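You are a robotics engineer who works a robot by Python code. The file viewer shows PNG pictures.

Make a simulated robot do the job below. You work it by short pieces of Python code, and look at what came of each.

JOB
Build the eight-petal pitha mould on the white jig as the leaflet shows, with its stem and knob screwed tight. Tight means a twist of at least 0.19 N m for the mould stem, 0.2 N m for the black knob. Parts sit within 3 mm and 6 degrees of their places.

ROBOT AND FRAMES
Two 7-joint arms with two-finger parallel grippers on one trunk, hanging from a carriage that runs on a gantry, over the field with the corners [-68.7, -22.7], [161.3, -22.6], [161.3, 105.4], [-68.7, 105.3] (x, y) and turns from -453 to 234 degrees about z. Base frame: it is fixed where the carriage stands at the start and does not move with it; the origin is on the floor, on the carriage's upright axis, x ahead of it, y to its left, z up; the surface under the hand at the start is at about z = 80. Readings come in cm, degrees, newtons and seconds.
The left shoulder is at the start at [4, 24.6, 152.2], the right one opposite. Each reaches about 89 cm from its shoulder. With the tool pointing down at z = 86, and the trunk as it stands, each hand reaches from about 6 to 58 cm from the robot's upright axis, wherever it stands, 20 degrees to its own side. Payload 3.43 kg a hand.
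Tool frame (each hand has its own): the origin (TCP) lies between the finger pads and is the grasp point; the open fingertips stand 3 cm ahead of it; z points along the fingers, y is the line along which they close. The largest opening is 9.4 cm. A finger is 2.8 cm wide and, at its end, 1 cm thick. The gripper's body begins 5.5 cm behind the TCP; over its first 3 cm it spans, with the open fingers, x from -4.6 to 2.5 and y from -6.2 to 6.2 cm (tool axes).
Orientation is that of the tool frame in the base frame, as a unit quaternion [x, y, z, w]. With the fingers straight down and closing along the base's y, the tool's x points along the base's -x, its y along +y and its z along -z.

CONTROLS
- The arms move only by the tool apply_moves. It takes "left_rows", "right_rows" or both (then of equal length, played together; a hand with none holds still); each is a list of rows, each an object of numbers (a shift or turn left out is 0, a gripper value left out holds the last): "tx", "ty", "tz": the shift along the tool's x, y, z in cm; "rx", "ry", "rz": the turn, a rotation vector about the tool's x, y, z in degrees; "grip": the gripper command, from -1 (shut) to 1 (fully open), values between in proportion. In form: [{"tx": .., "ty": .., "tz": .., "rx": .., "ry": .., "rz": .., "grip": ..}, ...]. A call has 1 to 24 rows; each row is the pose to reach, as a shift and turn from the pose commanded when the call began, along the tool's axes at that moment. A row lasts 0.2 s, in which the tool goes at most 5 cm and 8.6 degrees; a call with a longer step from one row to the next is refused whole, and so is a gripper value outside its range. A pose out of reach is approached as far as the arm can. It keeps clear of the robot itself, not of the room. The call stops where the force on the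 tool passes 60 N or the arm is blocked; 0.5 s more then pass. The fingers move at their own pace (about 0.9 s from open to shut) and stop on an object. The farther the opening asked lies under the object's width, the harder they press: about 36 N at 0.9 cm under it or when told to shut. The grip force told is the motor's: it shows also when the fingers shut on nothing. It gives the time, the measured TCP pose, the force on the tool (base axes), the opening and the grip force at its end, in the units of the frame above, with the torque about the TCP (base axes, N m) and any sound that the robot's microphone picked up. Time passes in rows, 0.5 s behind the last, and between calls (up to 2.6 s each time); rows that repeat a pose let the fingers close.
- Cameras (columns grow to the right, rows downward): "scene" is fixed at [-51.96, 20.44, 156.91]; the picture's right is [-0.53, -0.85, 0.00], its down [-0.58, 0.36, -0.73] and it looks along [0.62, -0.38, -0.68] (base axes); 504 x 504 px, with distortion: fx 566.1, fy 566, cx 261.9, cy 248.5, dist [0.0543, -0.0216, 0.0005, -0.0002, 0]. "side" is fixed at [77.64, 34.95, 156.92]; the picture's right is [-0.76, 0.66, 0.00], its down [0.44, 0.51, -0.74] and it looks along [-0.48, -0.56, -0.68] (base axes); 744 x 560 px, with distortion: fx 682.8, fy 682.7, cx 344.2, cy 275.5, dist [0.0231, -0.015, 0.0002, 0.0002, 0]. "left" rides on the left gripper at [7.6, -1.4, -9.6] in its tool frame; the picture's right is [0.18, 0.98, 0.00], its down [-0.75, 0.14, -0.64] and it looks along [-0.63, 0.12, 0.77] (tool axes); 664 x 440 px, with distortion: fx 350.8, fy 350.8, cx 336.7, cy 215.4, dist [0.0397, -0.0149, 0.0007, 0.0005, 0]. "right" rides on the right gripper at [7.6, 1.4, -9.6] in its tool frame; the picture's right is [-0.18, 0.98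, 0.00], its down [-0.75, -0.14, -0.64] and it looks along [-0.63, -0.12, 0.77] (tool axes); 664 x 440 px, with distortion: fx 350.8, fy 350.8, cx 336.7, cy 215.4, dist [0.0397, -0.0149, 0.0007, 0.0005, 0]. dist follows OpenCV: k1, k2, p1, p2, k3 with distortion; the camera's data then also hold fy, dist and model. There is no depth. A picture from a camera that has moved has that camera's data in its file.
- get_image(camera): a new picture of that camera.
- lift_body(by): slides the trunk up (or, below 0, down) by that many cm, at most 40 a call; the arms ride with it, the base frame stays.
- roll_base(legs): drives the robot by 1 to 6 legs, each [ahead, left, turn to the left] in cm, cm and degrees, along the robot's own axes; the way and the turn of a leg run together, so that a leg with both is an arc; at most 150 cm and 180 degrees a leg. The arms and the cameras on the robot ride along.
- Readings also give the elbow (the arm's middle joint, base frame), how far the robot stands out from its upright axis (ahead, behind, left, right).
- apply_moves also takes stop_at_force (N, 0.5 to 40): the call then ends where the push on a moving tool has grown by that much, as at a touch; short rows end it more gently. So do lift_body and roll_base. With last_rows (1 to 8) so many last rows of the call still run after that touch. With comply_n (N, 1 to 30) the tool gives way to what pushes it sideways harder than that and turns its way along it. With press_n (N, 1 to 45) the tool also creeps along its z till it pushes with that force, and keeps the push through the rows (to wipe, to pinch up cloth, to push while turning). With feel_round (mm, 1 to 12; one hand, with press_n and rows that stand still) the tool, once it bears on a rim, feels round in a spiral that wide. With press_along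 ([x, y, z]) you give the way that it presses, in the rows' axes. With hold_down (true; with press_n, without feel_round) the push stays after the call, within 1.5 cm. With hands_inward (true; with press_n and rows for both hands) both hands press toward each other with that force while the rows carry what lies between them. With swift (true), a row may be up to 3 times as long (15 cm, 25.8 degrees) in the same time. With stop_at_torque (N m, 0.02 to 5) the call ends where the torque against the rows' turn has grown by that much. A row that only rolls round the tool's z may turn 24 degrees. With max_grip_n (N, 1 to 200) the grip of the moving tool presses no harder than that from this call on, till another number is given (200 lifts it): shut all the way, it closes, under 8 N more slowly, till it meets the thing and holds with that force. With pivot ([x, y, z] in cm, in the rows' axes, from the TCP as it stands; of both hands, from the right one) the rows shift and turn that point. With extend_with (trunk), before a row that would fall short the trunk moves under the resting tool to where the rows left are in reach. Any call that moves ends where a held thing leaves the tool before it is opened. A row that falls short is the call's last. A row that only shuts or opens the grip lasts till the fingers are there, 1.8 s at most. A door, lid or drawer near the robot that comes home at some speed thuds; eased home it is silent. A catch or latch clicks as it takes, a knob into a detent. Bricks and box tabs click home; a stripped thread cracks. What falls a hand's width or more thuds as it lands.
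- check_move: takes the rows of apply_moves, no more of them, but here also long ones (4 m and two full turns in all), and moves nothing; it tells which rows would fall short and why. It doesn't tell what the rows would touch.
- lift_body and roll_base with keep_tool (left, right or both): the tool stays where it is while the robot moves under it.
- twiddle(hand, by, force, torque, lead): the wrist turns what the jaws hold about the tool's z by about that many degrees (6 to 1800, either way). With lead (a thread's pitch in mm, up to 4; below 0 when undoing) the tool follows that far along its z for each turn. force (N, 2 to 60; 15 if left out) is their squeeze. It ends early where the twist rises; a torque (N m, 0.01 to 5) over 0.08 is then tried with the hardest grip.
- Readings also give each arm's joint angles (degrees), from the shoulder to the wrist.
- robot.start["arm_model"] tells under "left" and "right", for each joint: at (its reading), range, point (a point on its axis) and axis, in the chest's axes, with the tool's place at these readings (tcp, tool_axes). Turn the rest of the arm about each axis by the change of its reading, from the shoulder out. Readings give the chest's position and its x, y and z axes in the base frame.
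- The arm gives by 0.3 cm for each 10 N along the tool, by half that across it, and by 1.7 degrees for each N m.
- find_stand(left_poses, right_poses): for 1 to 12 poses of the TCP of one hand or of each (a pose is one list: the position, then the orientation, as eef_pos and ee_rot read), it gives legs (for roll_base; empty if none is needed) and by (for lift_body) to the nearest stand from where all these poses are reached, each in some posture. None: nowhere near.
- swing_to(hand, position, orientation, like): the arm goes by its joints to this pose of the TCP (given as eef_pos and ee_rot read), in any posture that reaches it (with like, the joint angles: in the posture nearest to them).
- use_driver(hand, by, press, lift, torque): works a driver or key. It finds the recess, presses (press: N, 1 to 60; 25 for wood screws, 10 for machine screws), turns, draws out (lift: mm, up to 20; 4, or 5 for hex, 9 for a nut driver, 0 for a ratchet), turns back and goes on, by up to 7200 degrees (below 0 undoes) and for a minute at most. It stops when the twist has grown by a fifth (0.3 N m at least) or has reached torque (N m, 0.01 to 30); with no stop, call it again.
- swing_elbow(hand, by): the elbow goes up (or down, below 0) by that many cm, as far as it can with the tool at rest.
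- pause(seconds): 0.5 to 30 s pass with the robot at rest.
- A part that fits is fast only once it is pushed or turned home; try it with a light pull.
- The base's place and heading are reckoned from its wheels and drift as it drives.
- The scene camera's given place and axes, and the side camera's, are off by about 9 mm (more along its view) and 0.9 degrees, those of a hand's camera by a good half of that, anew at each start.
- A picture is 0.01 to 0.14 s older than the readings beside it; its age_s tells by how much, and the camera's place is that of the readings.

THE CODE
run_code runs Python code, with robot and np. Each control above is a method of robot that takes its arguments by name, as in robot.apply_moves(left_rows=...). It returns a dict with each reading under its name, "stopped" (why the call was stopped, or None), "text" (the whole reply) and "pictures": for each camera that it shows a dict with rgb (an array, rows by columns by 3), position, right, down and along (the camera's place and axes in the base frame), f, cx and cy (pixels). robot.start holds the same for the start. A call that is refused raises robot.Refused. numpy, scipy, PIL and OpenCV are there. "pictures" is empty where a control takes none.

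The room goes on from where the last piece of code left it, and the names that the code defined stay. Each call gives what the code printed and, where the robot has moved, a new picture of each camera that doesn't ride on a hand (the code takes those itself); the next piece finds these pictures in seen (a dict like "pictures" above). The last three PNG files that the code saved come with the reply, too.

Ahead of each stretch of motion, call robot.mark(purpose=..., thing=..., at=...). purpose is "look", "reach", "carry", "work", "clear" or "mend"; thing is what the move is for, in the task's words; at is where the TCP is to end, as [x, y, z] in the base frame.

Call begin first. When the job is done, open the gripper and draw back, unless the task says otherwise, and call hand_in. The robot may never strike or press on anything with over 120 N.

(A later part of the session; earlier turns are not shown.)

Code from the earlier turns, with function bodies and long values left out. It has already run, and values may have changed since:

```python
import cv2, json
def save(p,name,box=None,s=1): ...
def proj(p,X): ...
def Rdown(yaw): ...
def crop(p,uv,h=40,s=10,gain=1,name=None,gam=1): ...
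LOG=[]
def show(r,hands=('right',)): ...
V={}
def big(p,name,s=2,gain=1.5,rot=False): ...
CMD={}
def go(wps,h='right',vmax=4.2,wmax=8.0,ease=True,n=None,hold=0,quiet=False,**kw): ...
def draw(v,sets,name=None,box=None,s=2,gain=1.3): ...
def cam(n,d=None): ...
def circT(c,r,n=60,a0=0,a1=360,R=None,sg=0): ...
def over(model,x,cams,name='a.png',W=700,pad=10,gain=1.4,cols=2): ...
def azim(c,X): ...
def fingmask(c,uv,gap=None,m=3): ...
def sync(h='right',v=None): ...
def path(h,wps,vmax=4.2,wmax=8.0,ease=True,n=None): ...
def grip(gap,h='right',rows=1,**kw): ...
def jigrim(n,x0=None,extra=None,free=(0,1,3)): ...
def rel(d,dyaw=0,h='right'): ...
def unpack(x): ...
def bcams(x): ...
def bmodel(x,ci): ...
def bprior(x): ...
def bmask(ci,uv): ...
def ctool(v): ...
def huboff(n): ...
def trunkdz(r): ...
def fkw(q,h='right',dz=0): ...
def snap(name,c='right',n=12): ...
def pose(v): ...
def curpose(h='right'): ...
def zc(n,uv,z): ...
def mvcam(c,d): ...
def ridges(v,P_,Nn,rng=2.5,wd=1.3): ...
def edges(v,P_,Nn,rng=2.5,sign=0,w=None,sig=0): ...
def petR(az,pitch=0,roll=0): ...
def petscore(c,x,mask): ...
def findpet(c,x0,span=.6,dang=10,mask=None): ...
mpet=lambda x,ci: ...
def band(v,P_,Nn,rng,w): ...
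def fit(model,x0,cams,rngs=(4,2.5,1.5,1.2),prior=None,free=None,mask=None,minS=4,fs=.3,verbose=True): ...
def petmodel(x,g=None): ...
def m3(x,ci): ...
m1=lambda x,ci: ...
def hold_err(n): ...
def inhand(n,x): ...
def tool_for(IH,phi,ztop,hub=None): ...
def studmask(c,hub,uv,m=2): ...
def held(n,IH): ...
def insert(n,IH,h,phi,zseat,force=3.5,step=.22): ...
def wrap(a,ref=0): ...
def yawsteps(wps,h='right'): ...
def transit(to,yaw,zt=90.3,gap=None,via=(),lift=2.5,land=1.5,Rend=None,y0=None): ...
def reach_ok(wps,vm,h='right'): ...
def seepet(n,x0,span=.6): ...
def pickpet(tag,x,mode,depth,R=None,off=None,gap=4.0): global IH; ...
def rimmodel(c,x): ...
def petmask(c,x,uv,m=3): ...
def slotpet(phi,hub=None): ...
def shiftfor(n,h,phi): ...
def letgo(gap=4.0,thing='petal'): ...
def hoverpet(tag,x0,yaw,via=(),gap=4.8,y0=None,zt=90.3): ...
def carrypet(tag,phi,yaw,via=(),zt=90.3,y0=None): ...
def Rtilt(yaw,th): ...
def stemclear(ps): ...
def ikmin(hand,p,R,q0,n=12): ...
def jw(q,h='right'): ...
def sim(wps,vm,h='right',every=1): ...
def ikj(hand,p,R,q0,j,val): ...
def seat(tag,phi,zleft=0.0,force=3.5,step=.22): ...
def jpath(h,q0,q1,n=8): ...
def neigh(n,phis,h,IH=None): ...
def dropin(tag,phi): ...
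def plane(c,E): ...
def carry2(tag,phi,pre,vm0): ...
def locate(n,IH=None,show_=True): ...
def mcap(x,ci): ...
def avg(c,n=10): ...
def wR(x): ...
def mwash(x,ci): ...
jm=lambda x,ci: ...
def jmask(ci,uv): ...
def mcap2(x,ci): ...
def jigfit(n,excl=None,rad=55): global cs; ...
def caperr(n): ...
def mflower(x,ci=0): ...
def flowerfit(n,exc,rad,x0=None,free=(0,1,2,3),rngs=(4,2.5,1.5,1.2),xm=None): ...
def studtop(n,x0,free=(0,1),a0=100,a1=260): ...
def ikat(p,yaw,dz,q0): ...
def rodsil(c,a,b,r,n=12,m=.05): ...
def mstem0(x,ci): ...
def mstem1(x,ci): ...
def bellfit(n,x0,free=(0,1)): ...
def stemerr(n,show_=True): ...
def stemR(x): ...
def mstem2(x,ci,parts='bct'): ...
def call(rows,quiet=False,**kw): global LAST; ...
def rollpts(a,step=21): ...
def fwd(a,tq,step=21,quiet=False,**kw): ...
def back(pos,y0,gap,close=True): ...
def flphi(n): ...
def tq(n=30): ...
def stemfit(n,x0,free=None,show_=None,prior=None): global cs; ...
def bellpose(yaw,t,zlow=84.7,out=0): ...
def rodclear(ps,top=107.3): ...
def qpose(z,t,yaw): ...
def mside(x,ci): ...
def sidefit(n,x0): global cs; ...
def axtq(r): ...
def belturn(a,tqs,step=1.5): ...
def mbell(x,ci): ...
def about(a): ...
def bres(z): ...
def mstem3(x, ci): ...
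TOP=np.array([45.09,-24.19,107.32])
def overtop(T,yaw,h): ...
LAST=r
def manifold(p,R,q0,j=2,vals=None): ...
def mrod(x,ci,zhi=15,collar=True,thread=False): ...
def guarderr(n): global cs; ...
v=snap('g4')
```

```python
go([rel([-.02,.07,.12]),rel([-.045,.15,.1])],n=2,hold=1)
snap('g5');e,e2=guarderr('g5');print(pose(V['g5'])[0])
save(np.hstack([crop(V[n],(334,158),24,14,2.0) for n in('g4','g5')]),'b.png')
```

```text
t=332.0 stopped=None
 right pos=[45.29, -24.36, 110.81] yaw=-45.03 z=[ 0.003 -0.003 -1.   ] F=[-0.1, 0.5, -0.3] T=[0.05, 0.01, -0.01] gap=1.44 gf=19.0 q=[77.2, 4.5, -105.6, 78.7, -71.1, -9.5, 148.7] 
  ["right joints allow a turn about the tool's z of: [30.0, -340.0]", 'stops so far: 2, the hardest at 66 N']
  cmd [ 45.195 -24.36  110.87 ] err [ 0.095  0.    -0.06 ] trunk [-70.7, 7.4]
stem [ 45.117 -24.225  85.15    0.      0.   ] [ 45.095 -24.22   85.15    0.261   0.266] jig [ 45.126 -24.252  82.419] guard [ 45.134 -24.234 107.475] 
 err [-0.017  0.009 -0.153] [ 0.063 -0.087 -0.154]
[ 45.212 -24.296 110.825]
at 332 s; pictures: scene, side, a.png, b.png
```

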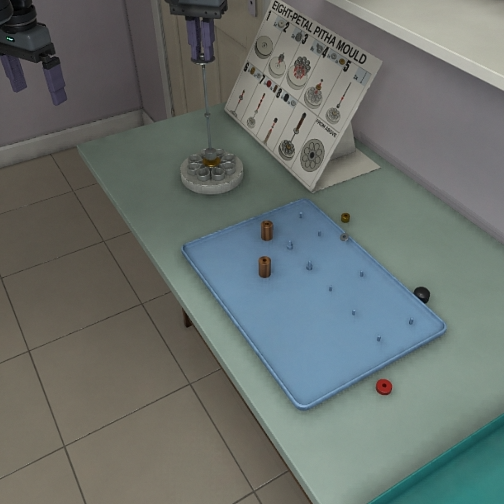

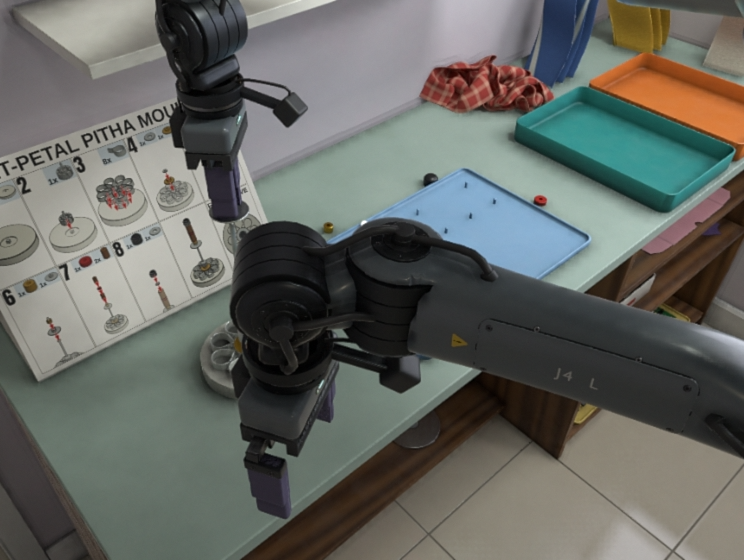

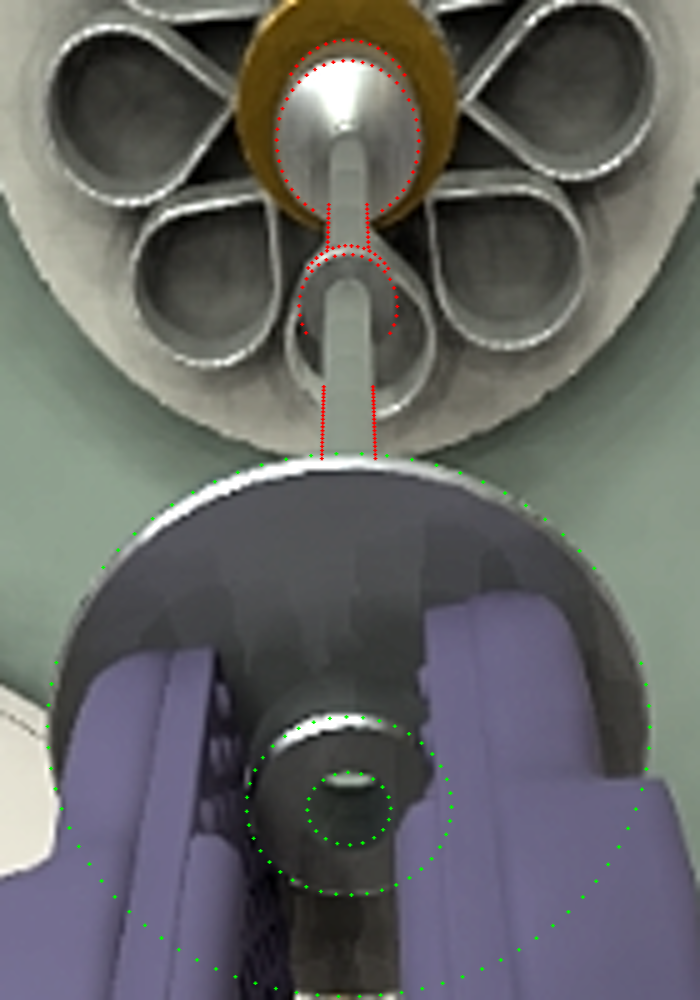

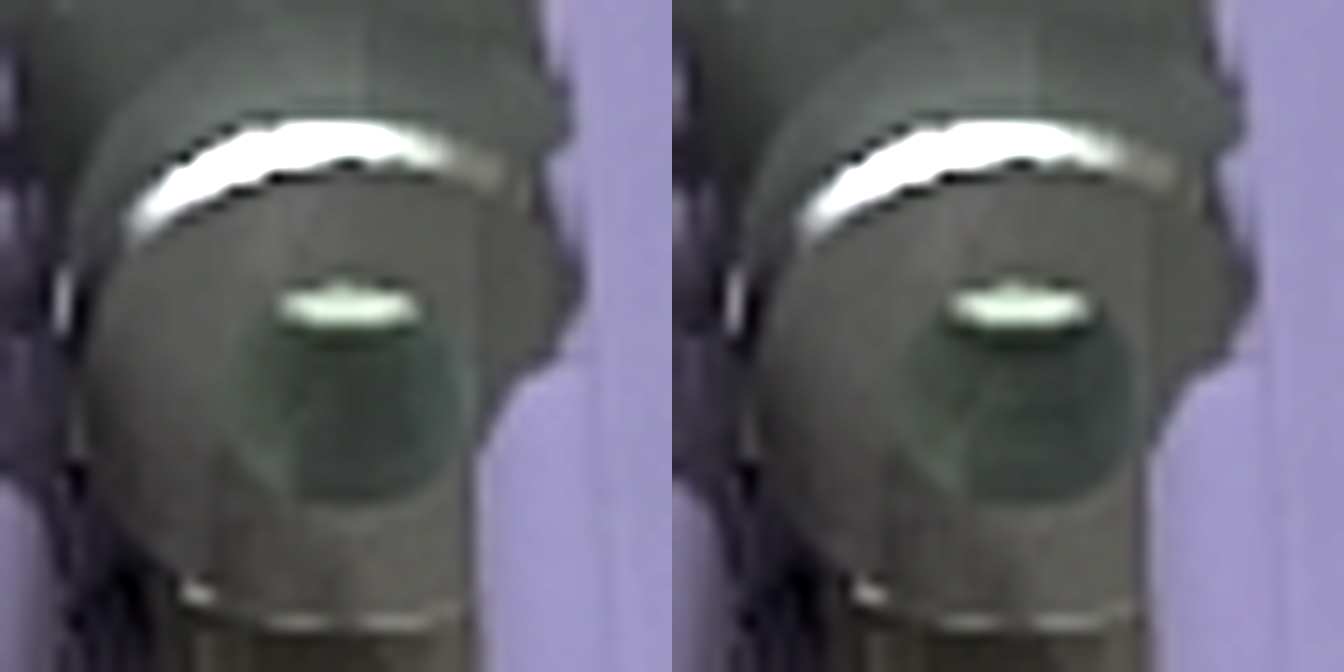

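```python
go([rel([0,0,-.9]),rel([0,0,-8.0])],vmax=[.15,.5],ease=False,stop_at_force=3)
v=snap('g6');big(v,'b.png');print(LAST['right_elbow'])
if LAST['right_eef_pos'][2]>110: e,e2=guarderr('g6')
```

```text
t=336.6 stopped=None
 right pos=[45.21, -24.4, 102.73] yaw=-45.18 z=[ 0.003 -0.003 -1.   ] F=[-0.1, 0.0, -1.3] T=[-0.01, 0.02, 0.02] gap=1.44 gf=19.3 q=[69.2, 1.0, -109.7, 66.6, -63.4, -11.5, 141.0] 
  ["right joints allow a turn about the tool's z of: [170.0, -340.0]", 'stops so far: 2, the hardest at 66 N']
  cmd [ 45.195 -24.36  102.87 ] err [ 0.015 -0.04  -0.14 ] trunk [-70.7, 7.4]
[19.87, -28.08, 142.09]
at 337 s; pictures: scene, side, b.png
```

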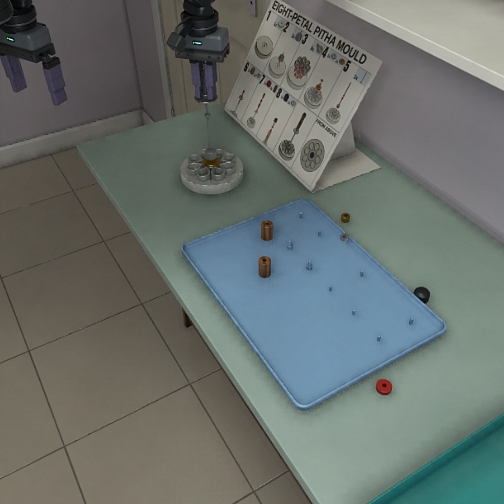

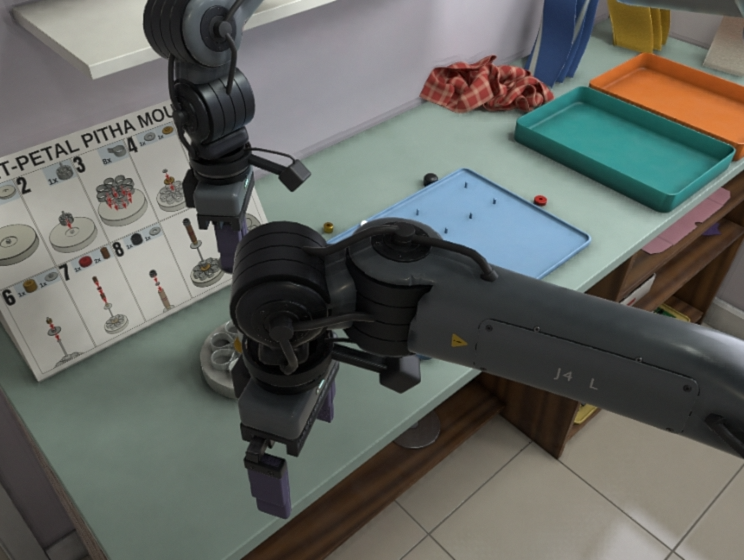

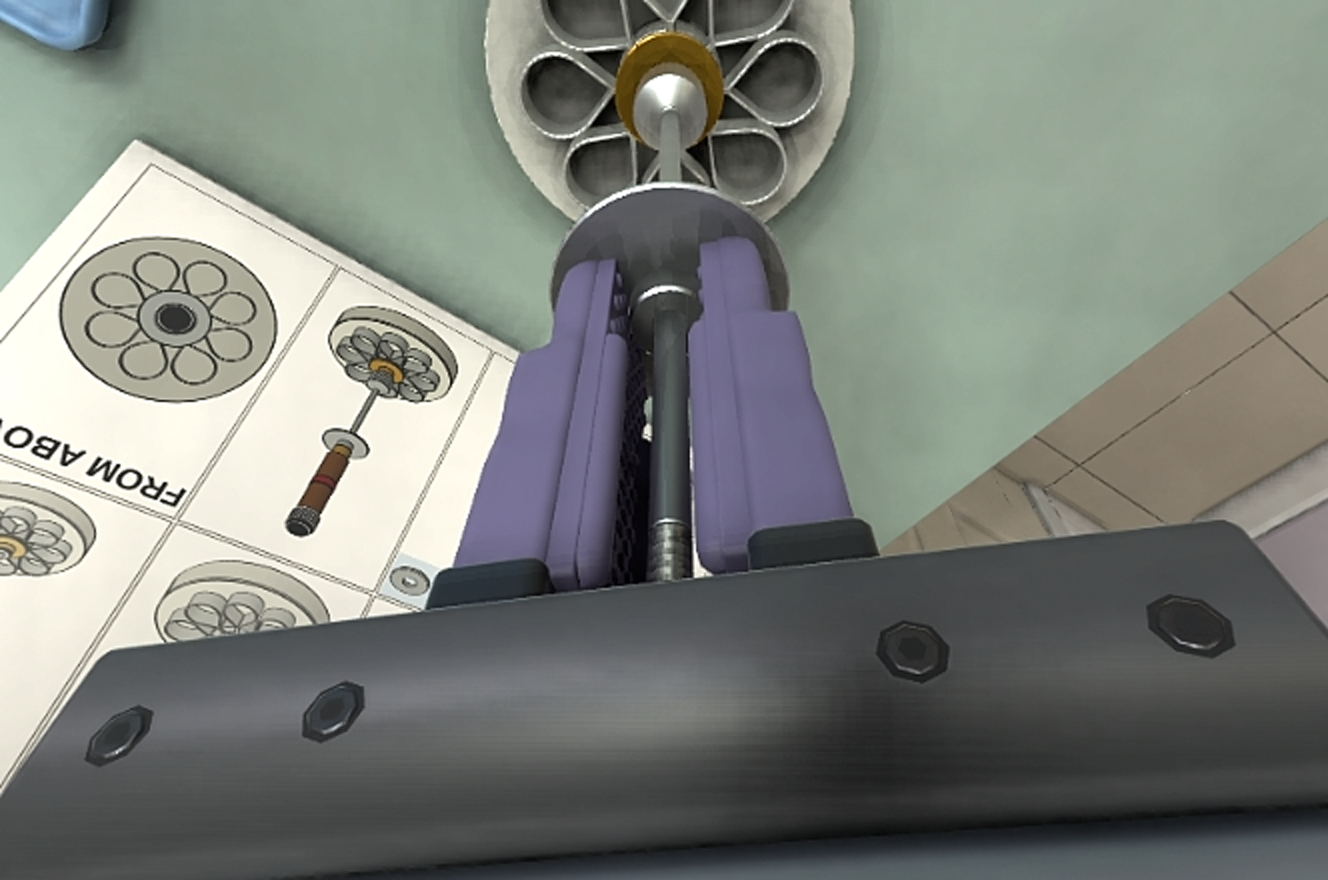

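```python
letgo(3.2,'guard disc');print([l for l in LAST['text'].split('\n') if not l.startswith(('left_','right_','clock','trunk','robot x','stands','chest'))])
v=snap('g7');crop(v,(334,120),110,4,1.3,'a.png')
p=CMD['right'][0];u=Rdown(-45)[:,0]
wps=[(p+u*3.2+[0,0,.7],None,None),((41.5,-15.5,103),-45,None),((39,-13,97),-45,None),((36,-13.5,91),-45,None)];vm=[2.2,3.5,4,3.5]
q=np.array(LAST['right_joint angles'])
for pp,RR,g in path('right',wps,vm):
    q,c=ikj('right',pp,RR,q,2,-110);print(pp.round(0),q.round(0),jw(q)[3].round(0))
print(rodclear(path('right',wps,vm),107.4));reach_ok(wps,vm)
manifold((36,-13.5,91),Rdown(-45),q,2,[-95,-80,-65,-55,-48,-42,-38])
```

```text
["right joints allow a turn about the tool's z of: [170.0, -340.0]", 'stops so far: 2, the hardest at 66 N']
[ 45. -24. 103.] [  70.    2. -110.   69.  -64.  -12.  142.] [ 20. -28. 143.]
[ 43. -23. 103.] [  70.    4. -110.   74.  -64.  -14.  145.] [ 19. -29. 143.]
[ 42. -20. 103.] [  69.    4. -110.   79.  -65.  -17.  149.] [ 18. -29. 142.]
[ 42. -17. 103.] [  67.    4. -110.   83.  -66.  -20.  154.] [ 18. -28. 141.]
[ 41. -15. 101.] [  64.    4. -110.   83.  -65.  -24.  153.] [ 18. -27. 139.]
[ 39. -13.  98.] [  58.    4. -110.   81.  -63.  -28.  150.] [ 17. -26. 137.]
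[ 38. -13.  95.] [  54.    6. -110.   78.  -59.  -30.  144.] [ 15. -25. 135.]
[ 36. -13.  92.] [  51.    7. -110.   75.  -55.  -31.  139.] [ 14. -25. 133.]
[ 36. -14.  91.] [  50.    7. -110.   74.  -54.  -31.  137.] [ 14. -24. 133.]
[1.1 1.5 1.5 3.3 5.4 6.6 6.3 6.9 7.1]
9 every row is in reach
    [ 41.  11. -95.  73. -57. -41. 126.] elbow [ 11. -22. 130.] 0.0
    [ 31.  12. -80.  72. -58. -50. 114.] elbow [  8. -19. 127.] 0.0
    [ 21.  11. -65.  73. -56. -60.  99.] elbow [  6. -15. 124.] 0.0
    [ 14.  10. -55.  75. -49. -67.  85.] elbow [  5. -12. 123.] 0.0
    [  8.   8. -48.  77. -39. -72.  70.] elbow [  4.  -9. 122.] 0.0
    [ -1.   4. -42.  80. -12. -76.  38.] elbow [  3.  -4. 121.] 0.0
    [ -6.  -5. -38.  78.  29. -74.  -6.] elbow [  6.   2. 122.] 0.0
at 337 s; pictures: scene, side, a.png
```

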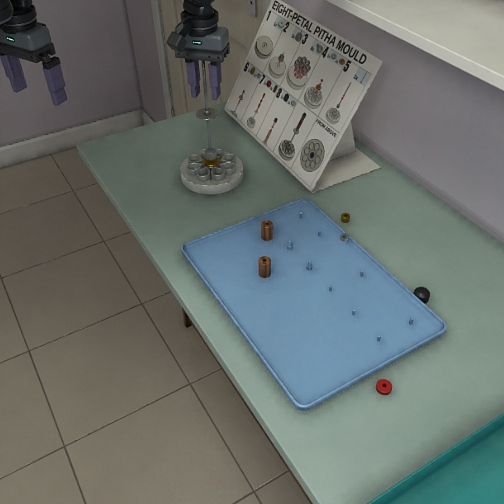

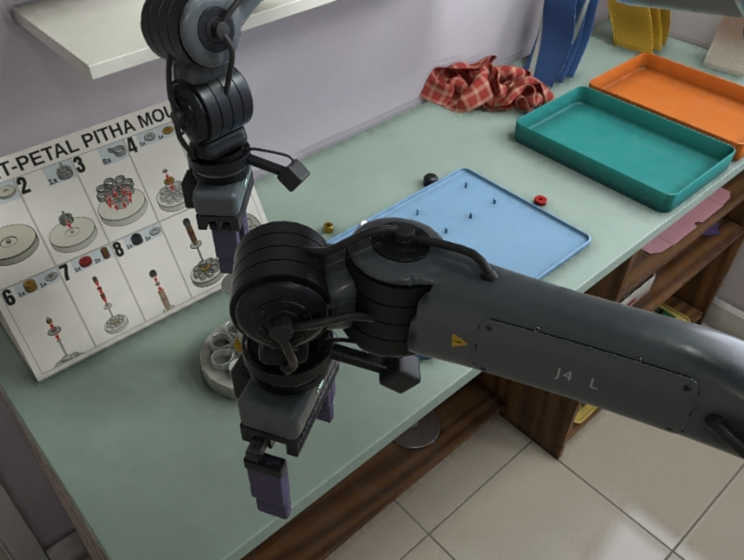

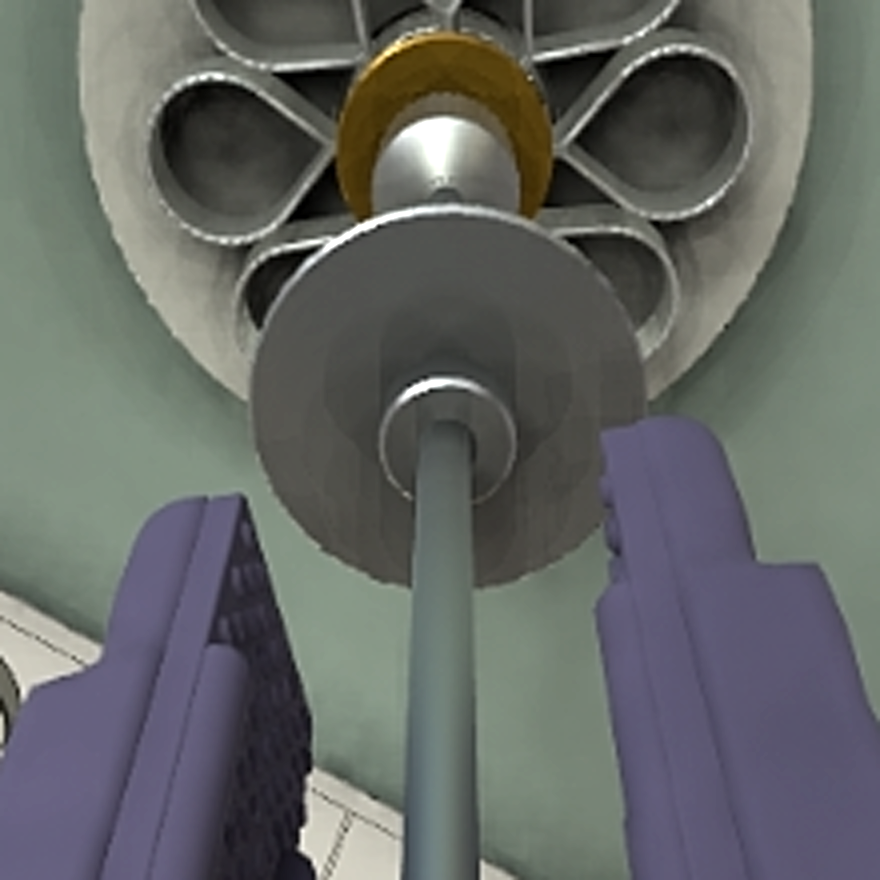

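```python
cs=[cam('g7')]
x=fit(mcap2,[45.12,-24.22,95.9,2.395,96.7,.785,.32,.1],cs,rngs=(5,3,2,1.2),free=[0,1,2,4],mask=lambda ci,uv:fingmask(cs[ci],uv,m=2)&((abs(uv[:,0]-335)>10)|(uv[:,1]<112)),minS=2.5)
wps=[(p+u*3.9+[0,0,1.0],None,None),((41.3,-15.5,103.3),-45,None),((39,-13,97),-45,None),((35,-14,91),-45,None)];vm=[2.2,3.5,4,3.5]
robot.mark(purpose='clear',thing='guard disc',at=[35.,-14.,91.])
go(wps,vmax=vm);print(LAST['right_elbow'])
robot.mark(purpose='mend',thing='elbow away from the wall',at=[35.,-14.,91.])
r=robot.swing_elbow(hand='right',by=-13);LAST=r;LOG.append(r);show(r);print(r['right_elbow'])
```

```text
fit [ 45.188 -24.209  95.816   2.395  96.587   0.785   0.32    0.1  ] n 88 med 0.157
t=339.7 stopped=None
 right pos=[34.89, -14.02, 90.87] yaw=-45.03 z=[-0.004  0.002 -1.   ] F=[-0.7, 0.3, -0.8] T=[0.0, -0.02, 0.02] gap=3.24 gf=0.0 q=[55.7, 5.8, -120.1, 75.6, -49.6, -25.2, 144.4] 
  ["right joints allow a turn about the tool's z of: [190.0, -330.0]", 'stops so far: 2, the hardest at 66 N']
  cmd [ 35. -14.  91.] err [-0.11 -0.02 -0.13] trunk [-70.7, 7.4]
[15.19, -25.73, 134.53]
t=341.9 stopped=None
 right pos=[34.9, -14.0, 90.91] yaw=-44.92 z=[-0.001  0.003 -1.   ] F=[0.8, 0.9, -0.4] T=[0.0, 0.01, -0.01] gap=3.24 gf=0.0 q=[11.2, 10.6, -51.6, 76.2, -47.2, -68.6, 80.1] 
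  ['stops so far: 2, the hardest at 66 N']
[3.3, -11.06, 122.34]
at 342 s; pictures: scene, side
```

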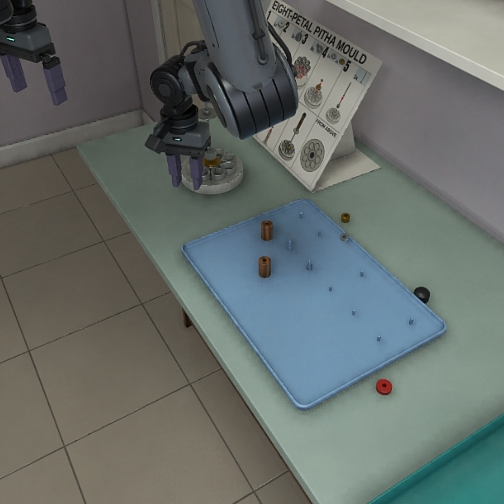

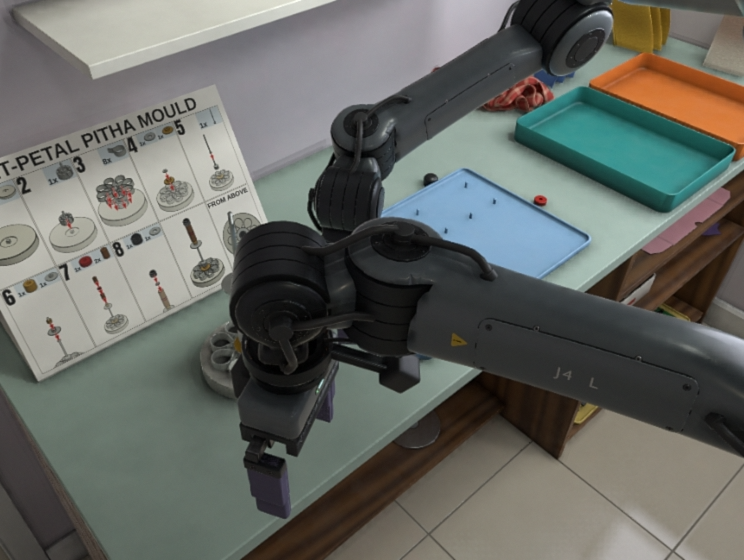

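```python
FER=np.array([16.87,-40.33,81.3])
wps=[((24,-28,90.3),-90,3.0),((18,-38.3,88),-112,None),((16.95,-40.2,86.3),-115,None),((16.87,-40.33,85.0),-115,None)];vm=[4.2,4,2.4,1.4]
if reach_ok(wps,vm):
    robot.mark(purpose='reach',thing='brass ferrule',at=[16.87,-40.33,83.35])
    go(wps,vmax=vm);print(LAST['right_elbow'])
    v=snap('f0');big(v,'a.png')
```

```text
13 every row is in reach
t=344.8 stopped=None
 right pos=[16.8, -40.5, 84.99] yaw=-114.91 z=[-0.003 -0.002 -1.   ] F=[0.2, 0.5, 0.1] T=[-0.01, 0.03, -0.01] gap=3.02 gf=0.0 q=[17.3, 15.9, -14.6, 45.2, -33.5, -54.0, 92.3] 
  ["right joints allow a turn about the tool's z of: [270.0, -360.0]", 'stops so far: 2, the hardest at 66 N']
  cmd [ 16.87 -40.33  85.  ] err [-0.07 -0.17 -0.01] trunk [-70.7, 7.4]
[1.02, -16.9, 124.81]
at 345 s; pictures: scene, side, a.png
```

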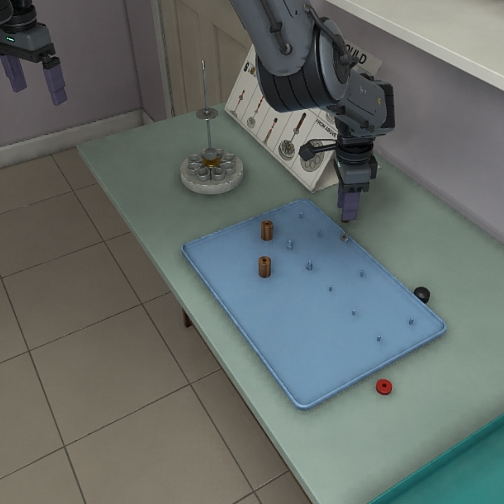

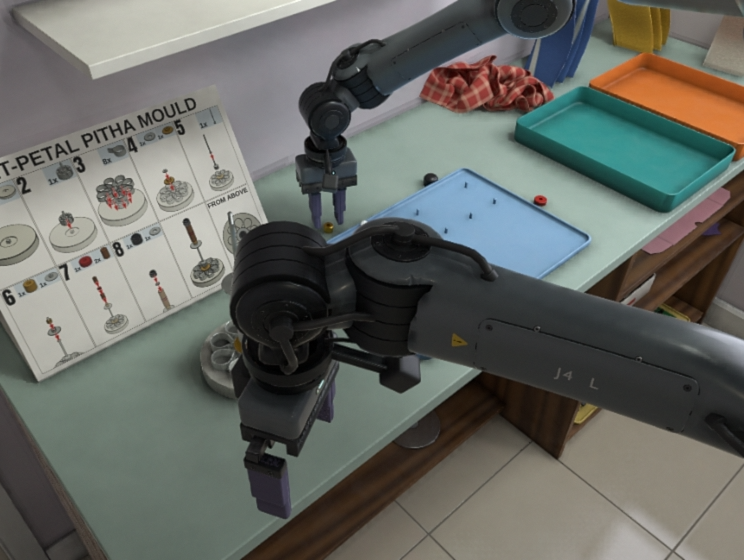

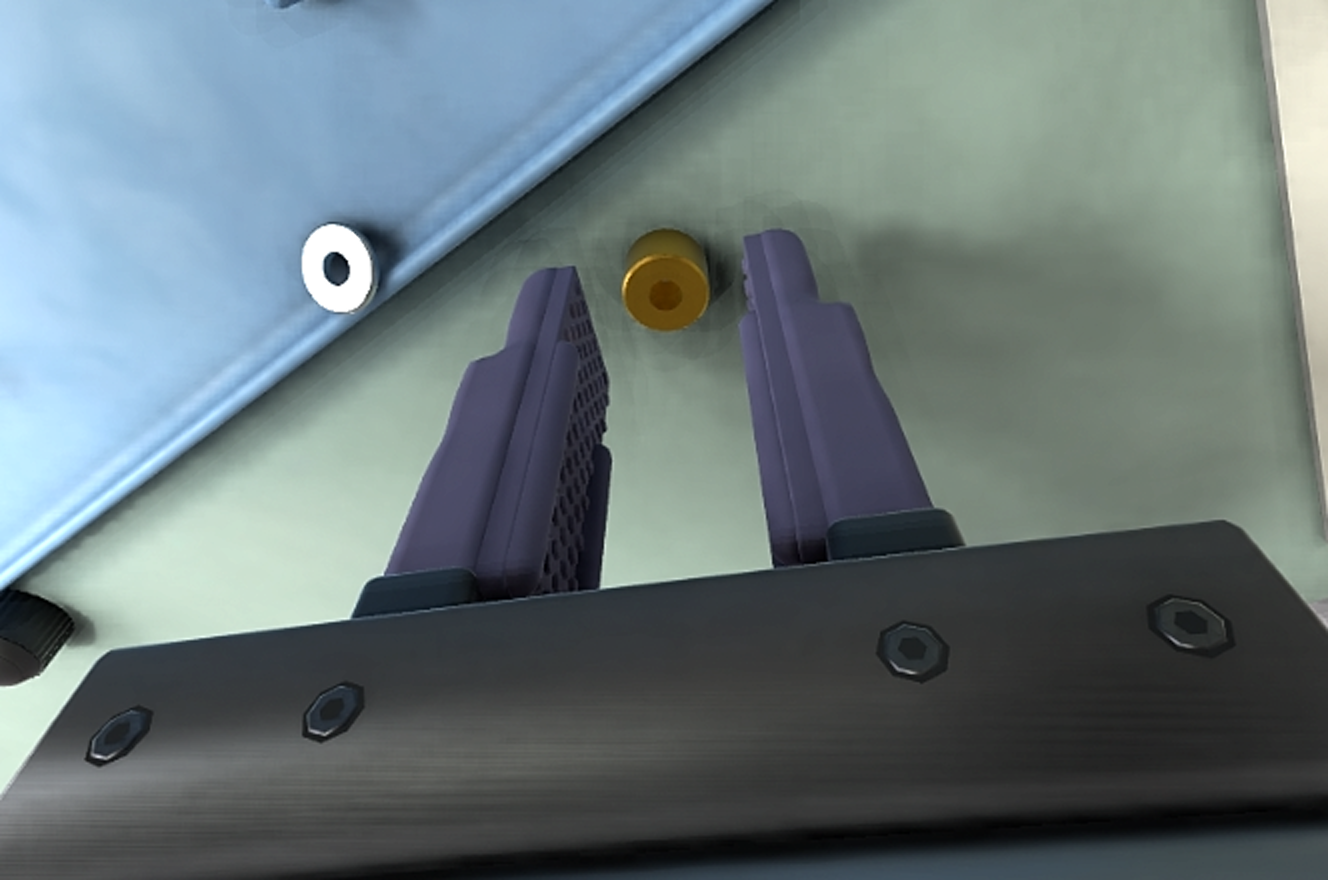

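```python
def mcyl(x,ci):
    # cx,cy,zb,R,zt,rh
    c=cs[ci];a=azim(c,x);P=lambda z:(x[0],x[1],z)
    return [circT(P(x[4]-.04),x[3],36,a+65,a+295),circT(P(x[4]),x[5],20),circT(P(x[2]+.04),x[3],24,a-65,a+65)]+rodsil(c,P(x[2]+.1),P(x[4]-.1),x[3],6)
cs=[cam('f0')];p,R=pose(V['f0']);print(p,R[:,2])
x=fit(mcyl,[16.87,-40.4,80.05,.85,81.35,.32],cs,rngs=(6,4,2,1.2),free=[0,1,3,4,5],minS=2.5);xf=x.copy()
over(mcyl,x,cs,'a.png',cols=1)
sync('right','f0');CMD['right'][1]=Rdown(-115)
go([((x[0],x[1],83.35),None,2.7)],vmax=.55,stop_at_force=4)
if not LAST['stopped']: grip(0,max_grip_n=22)
v=snap('f1');cs=[cam('f1')];p,R=pose(v)
x=fit(mcyl,xf,cs,rngs=(4,2,1.2),free=[0,1],minS=2.5,mask=lambda ci,uv:fingmask(cs[ci],uv,m=2));FT=R.T@(x[:3]-p);print(FT,R[:,2]);xf1=x.copy()
over(mcyl,x,cs,'b.png',cols=1);
```

```text
[ 16.949 -40.426  84.975] [-0.004 -0.001 -1.   ]
fit [ 16.889 -40.332  80.05    0.875  81.361   0.343] n 89 med 0.22
t=346.1 stopped=None
 right pos=[16.92, -40.24, 83.29] yaw=-114.91 z=[-0.003 -0.002 -1.   ] F=[-0.7, 0.8, 0.2] T=[0.02, 0.01, 0.04] gap=2.74 gf=0.0 q=[19.2, 14.9, -16.2, 39.4, -30.3, -50.6, 89.7] 
  ["right joints allow a turn about the tool's z of: [270.0, -360.0]", 'stops so far: 2, the hardest at 66 N']
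  cmd [ 16.889 -40.332  83.35 ] err [ 0.031  0.092 -0.06 ] trunk [-70.7, 7.4]
t=347.1 stopped=None
 right pos=[16.91, -40.23, 83.27] yaw=-114.91 z=[-0.003 -0.002 -1.   ] F=[-0.2, -0.5, 0.3] T=[-0.04, -0.02, -0.01] gap=1.67 gf=19.7 q=[19.2, 14.9, -16.2, 39.3, -30.3, -50.6, 89.7] 
  ["right joints allow a turn about the tool's z of: [270.0, -360.0]", 'stops so far: 2, the hardest at 66 N']
  cmd [ 16.889 -40.332  83.35 ] err [ 0.021  0.102 -0.08 ] trunk [-70.7, 7.4]
fit [ 16.863 -40.288  80.05    0.875  81.361   0.343] n 50 med 0.11
[-0.055 -0.     3.248] [-0.004 -0.002 -1.   ]
at 347 s; pictures: scene, side, a.png, b.png
```

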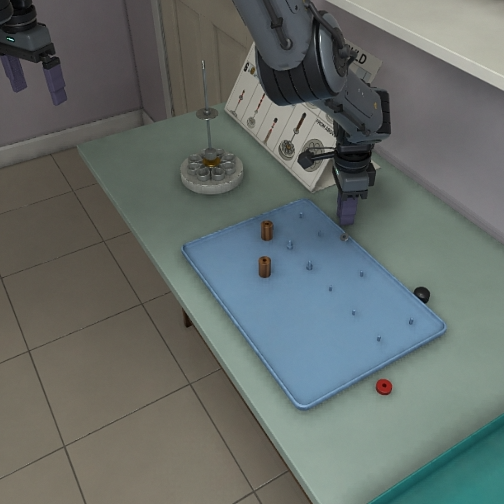

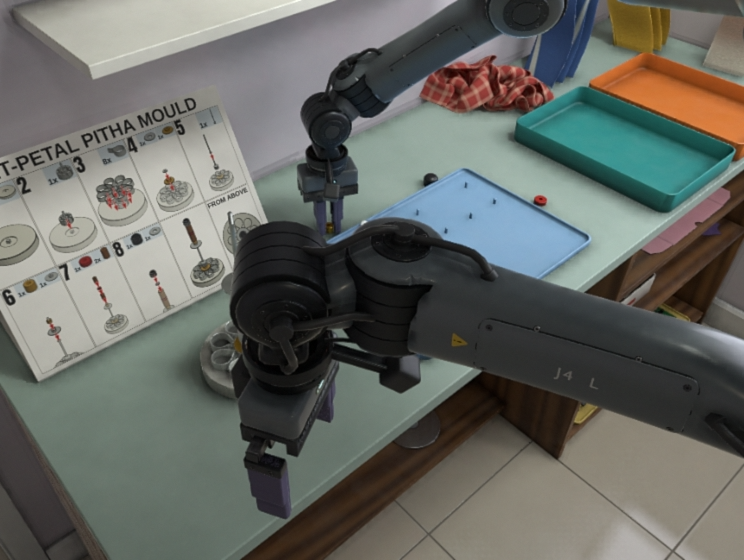

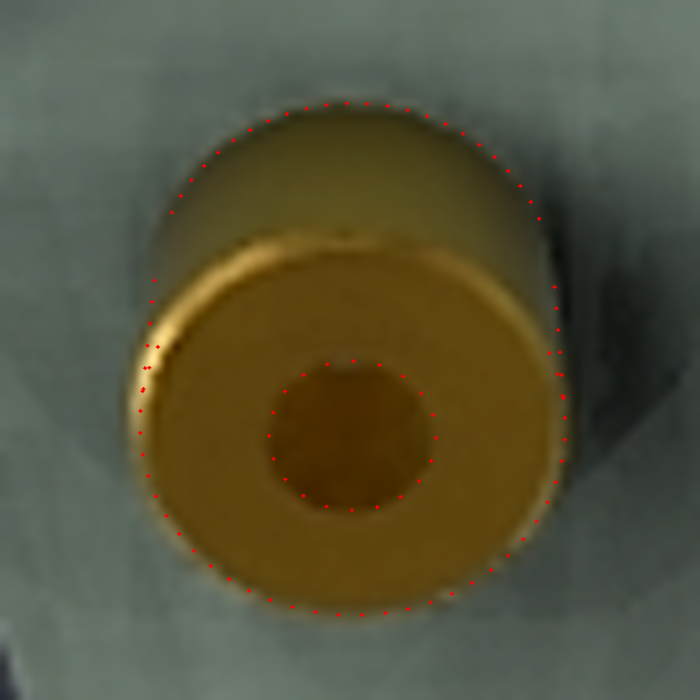

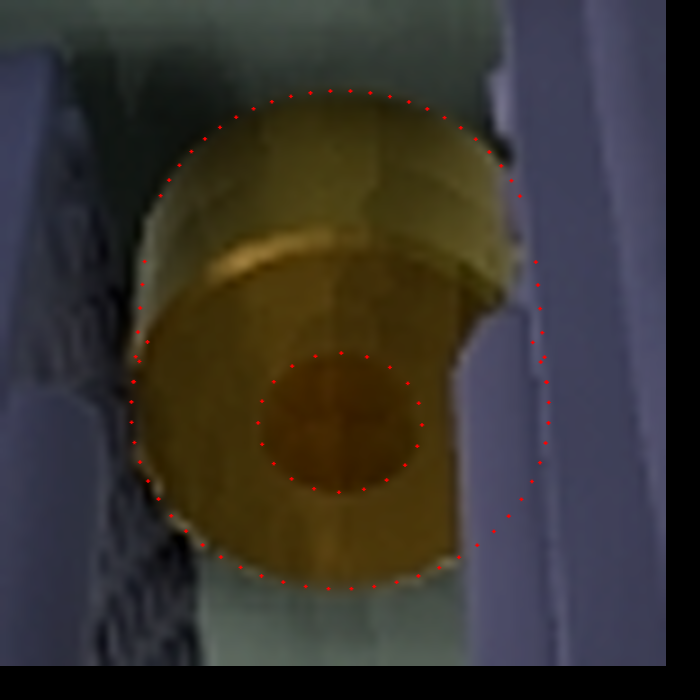

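```python
H=overtop(FT,-120,.55);print(H)
robot.mark(purpose='carry',thing='brass ferrule',at=[float(H[0]),float(H[1]),102.9])
p=CMD['right'][0]
wps=[(p+[0,.1,2.2],None,None),(p+[1.2,3,6],-117,None),((24,-28,96),-125,None)];vm=[2,3.4,4.2]
rest=[((36,-24.8,110.5),-122,None),(H+[-3,0,1.0],-120,None),(H+[-.6,0,.5],-120,None),(H,-120,None)];vr=[4.2,3.6,2,.9]
sim(wps+rest,vm+vr,every=2)
if reach_ok(wps+rest,vm+vr):
    go(wps,vmax=vm);print(LAST['right_elbow'])
```

```text
[ 45.118 -24.142 111.118]
[ 16.9 -40.3  84. ] [ 18.  15. -15.  42. -32. -52.  91.] elbow [  2. -17. 125.] j5 [ 11. -38. 108.]
[ 17.8 -38.1  88.4] [ 10.  16. -10.  61. -40. -63. 100.] elbow [ -1. -14. 124.] j5 [ 11. -36. 111.]
[ 21.1 -32.6  92.7] [  1.  11.  -6.  79. -45. -75. 110.] elbow [ -1.  -8. 122.] j5 [ 14. -31. 114.]
[ 25.1 -27.7  97.4] [ -4.   3.  -5.  91. -47. -86. 116.] elbow [  2.  -3. 121.] j5 [ 17. -27. 117.]
[ 30.2 -26.3 103.5] [ -2.  -6.  -4.  97. -49. -99. 115.] elbow [  7.  -1. 122.] j5 [ 23. -25. 121.]
[ 35.3 -25.  109.7] [   1.  -14.   -6.  100.  -48. -109.  114.] elbow [ 12.  -1. 123.] j5 [ 28. -24. 126.]
[ 41.8 -24.2 112. ] [   8.  -17.  -12.   93.  -46. -111.  118.] elbow [ 16.  -3. 124.] j5 [ 35. -24. 128.]
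[ 44.9 -24.1 111.3] [  13.  -17.  -16.   86.  -44. -108.  122.] elbow [ 17.  -5. 125.] j5 [ 37. -24. 128.]
16 every row is in reach
t=349.1 stopped=None
 right pos=[23.81, -27.97, 95.78] yaw=-124.97 z=[-0.001 -0.003 -1.   ] F=[-0.6, -0.4, -0.2] T=[0.01, -0.01, -0.03] gap=1.67 gf=20.0 q=[-4.3, 5.8, -6.5, 89.8, -44.2, -82.6, 115.2] 
  ["right joints allow a turn about the tool's z of: [160.0, -360.0]", 'stops so far: 2, the hardest at 66 N']
  cmd [ 24. -28.  96.] err [-0.19  0.03 -0.22] trunk [-70.7, 7.4]
[0.11, -3.53, 121.59]
at 349 s; pictures: scene, side
```

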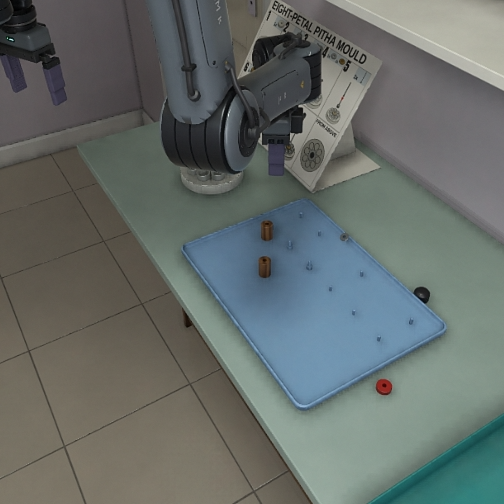

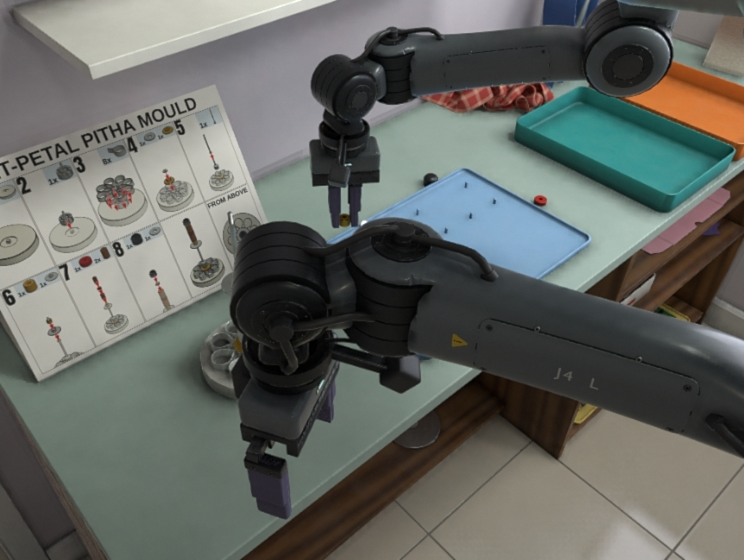

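```python
rest=[((35,-24.8,110.6),-122,None),(H+[-3.5,0,1.1],-120,None),(H+[-.6,0,.5],-120,None),(H,-120,None)];vr=[4.2,3.6,2,.9]
if reach_ok(rest,vr):
    go(rest,vmax=vr,hold=1);print(LAST['right_elbow'])
    v=snap('f2');crop(v,(334,110),105,5,1.3,'a.png');
```

```text
11 every row is in reach
t=352.6 stopped=None
 right pos=[45.01, -24.09, 111.08] yaw=-120.10 z=[ 0.002  0.001 -1.   ] F=[-0.1, 0.1, -0.7] T=[-0.01, 0.02, -0.02] gap=1.67 gf=19.6 q=[13.6, -8.4, -32.5, 89.2, 1.6, -105.1, 91.2] 
  ["right joints allow a turn about the tool's z of: [130.0, -10.0]", 'stops so far: 2, the hardest at 66 N']
  cmd [ 45.118 -24.142 111.118] err [-0.108  0.052 -0.038] trunk [-70.7, 7.4]
[13.43, -7.4, 123.46]
at 353 s; pictures: scene, side, a.png
```

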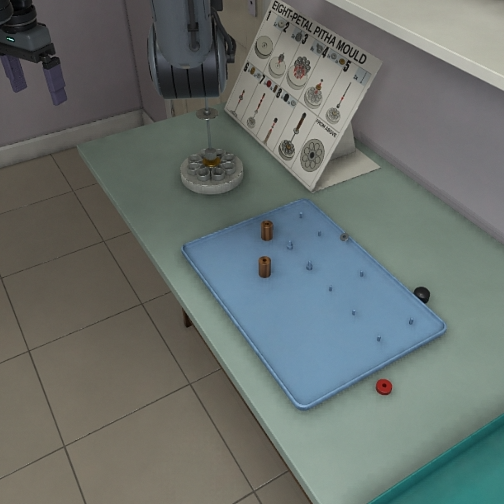

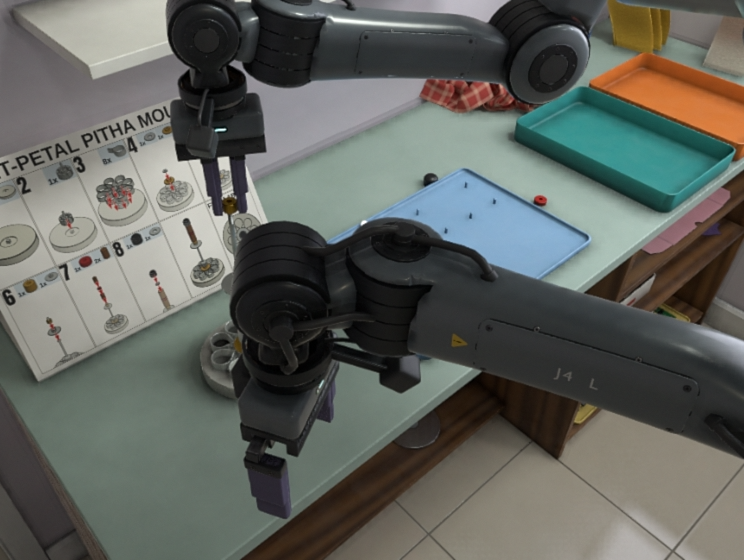

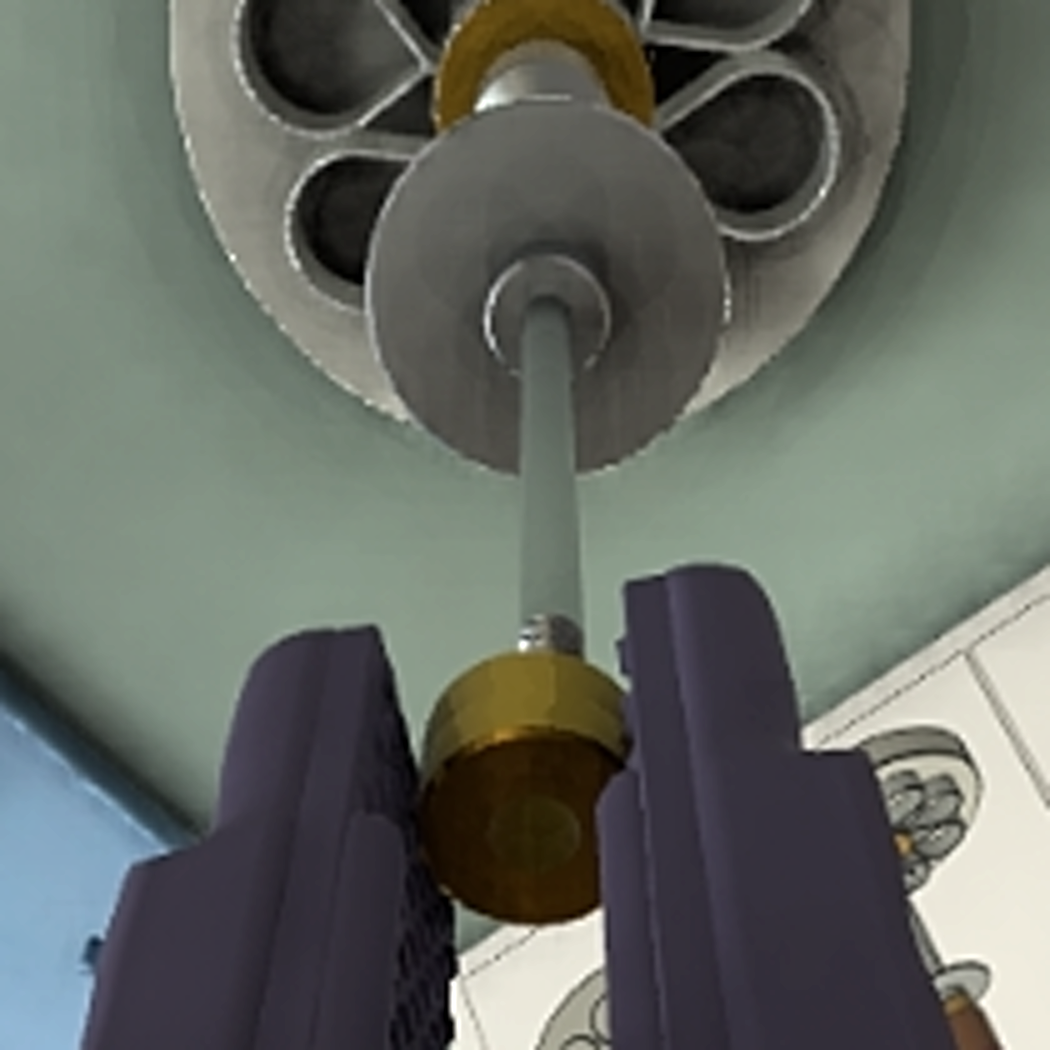

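```python
GZ=95.83
def roderr(n,T,Rp,zlo=98.5,show_=True,thread=True):
    """T: bottom centre of the held part in the tool; Rp: its radius; zlo: where the bare rod starts"""
    global cs
    cs=[cam(n)];c=cs[0];p,R=pose(V[n]);b=p+R@T
    hull=cv2.convexHull(proj(c,np.vstack([circT(b,Rp+.03,40)[0],circT(b+[0,0,1.3],Rp+.03,40)[0]])).astype(np.float32))
    def mk(ci,uv): return (uv[:,1]>2)&fingmask(c,uv,m=2)&np.array([cv2.pointPolygonTest(hull,(float(a),float(b_)),True)<-1.5 for a,b_ in uv])
    def m(x,ci):
        Rs=stemR(x);P=lambda z:x[:3]+Rs[:,2]*(z-x[2]);a=azim(c,x)
        o=[circT(P(GZ),2.395,30,a+65,a+160,Rs),circT(P(GZ),2.395,30,a-160,a-65,Rs),circT(P(GZ-.1),2.395,24,a-60,a+60,Rs)]+rodsil(c,P(zlo),P(105.5),.292,24)
        if thread:o+=[circT(P(105.71),.3,16,a-55,a+55,Rs)]
        return o
    x=fit(m,np.r_[TOP[:2],TOP[2],0,0],cs,rngs=(6,4,2,1.2),free=[0,1],mask=mk,verbose=False)
    x2=fit(m,x,cs,rngs=(3,2,1.2),free=[0,1,3,4],mask=mk,verbose=False)
    print('top',x[:2].round(3),x2.round(3),'part',b.round(3),'\n err',(x[:3]-b).round(3),(x2[:3]-b).round(3),'tool',(R.T@(x[:3]-b)).round(3),(R.T@(x2[:3]-b)).round(3))
    a=azim(c,b)
    if show_:draw(c,[proj(c,np.vstack([k[0] for k in m(x2,0)])),proj(c,circT(b+[0,0,.04],Rp,20,a-70,a+70)[0])],'a.png',(280,15,390,195),6,1.4)
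    return x[:3]-b,x2[:3]-b
e,e2=roderr('f2',FT,.875)
```

```text
top [ 45.121 -24.177] [ 45.042 -24.255 107.32    0.362  -0.436] part [ 45.037 -24.01  107.849] 
 err [ 0.083 -0.167 -0.529] [ 0.004 -0.245 -0.529] tool [-0.103  0.156  0.529] [-0.211  0.126  0.529]
at 353 s; pictures: a.png
```

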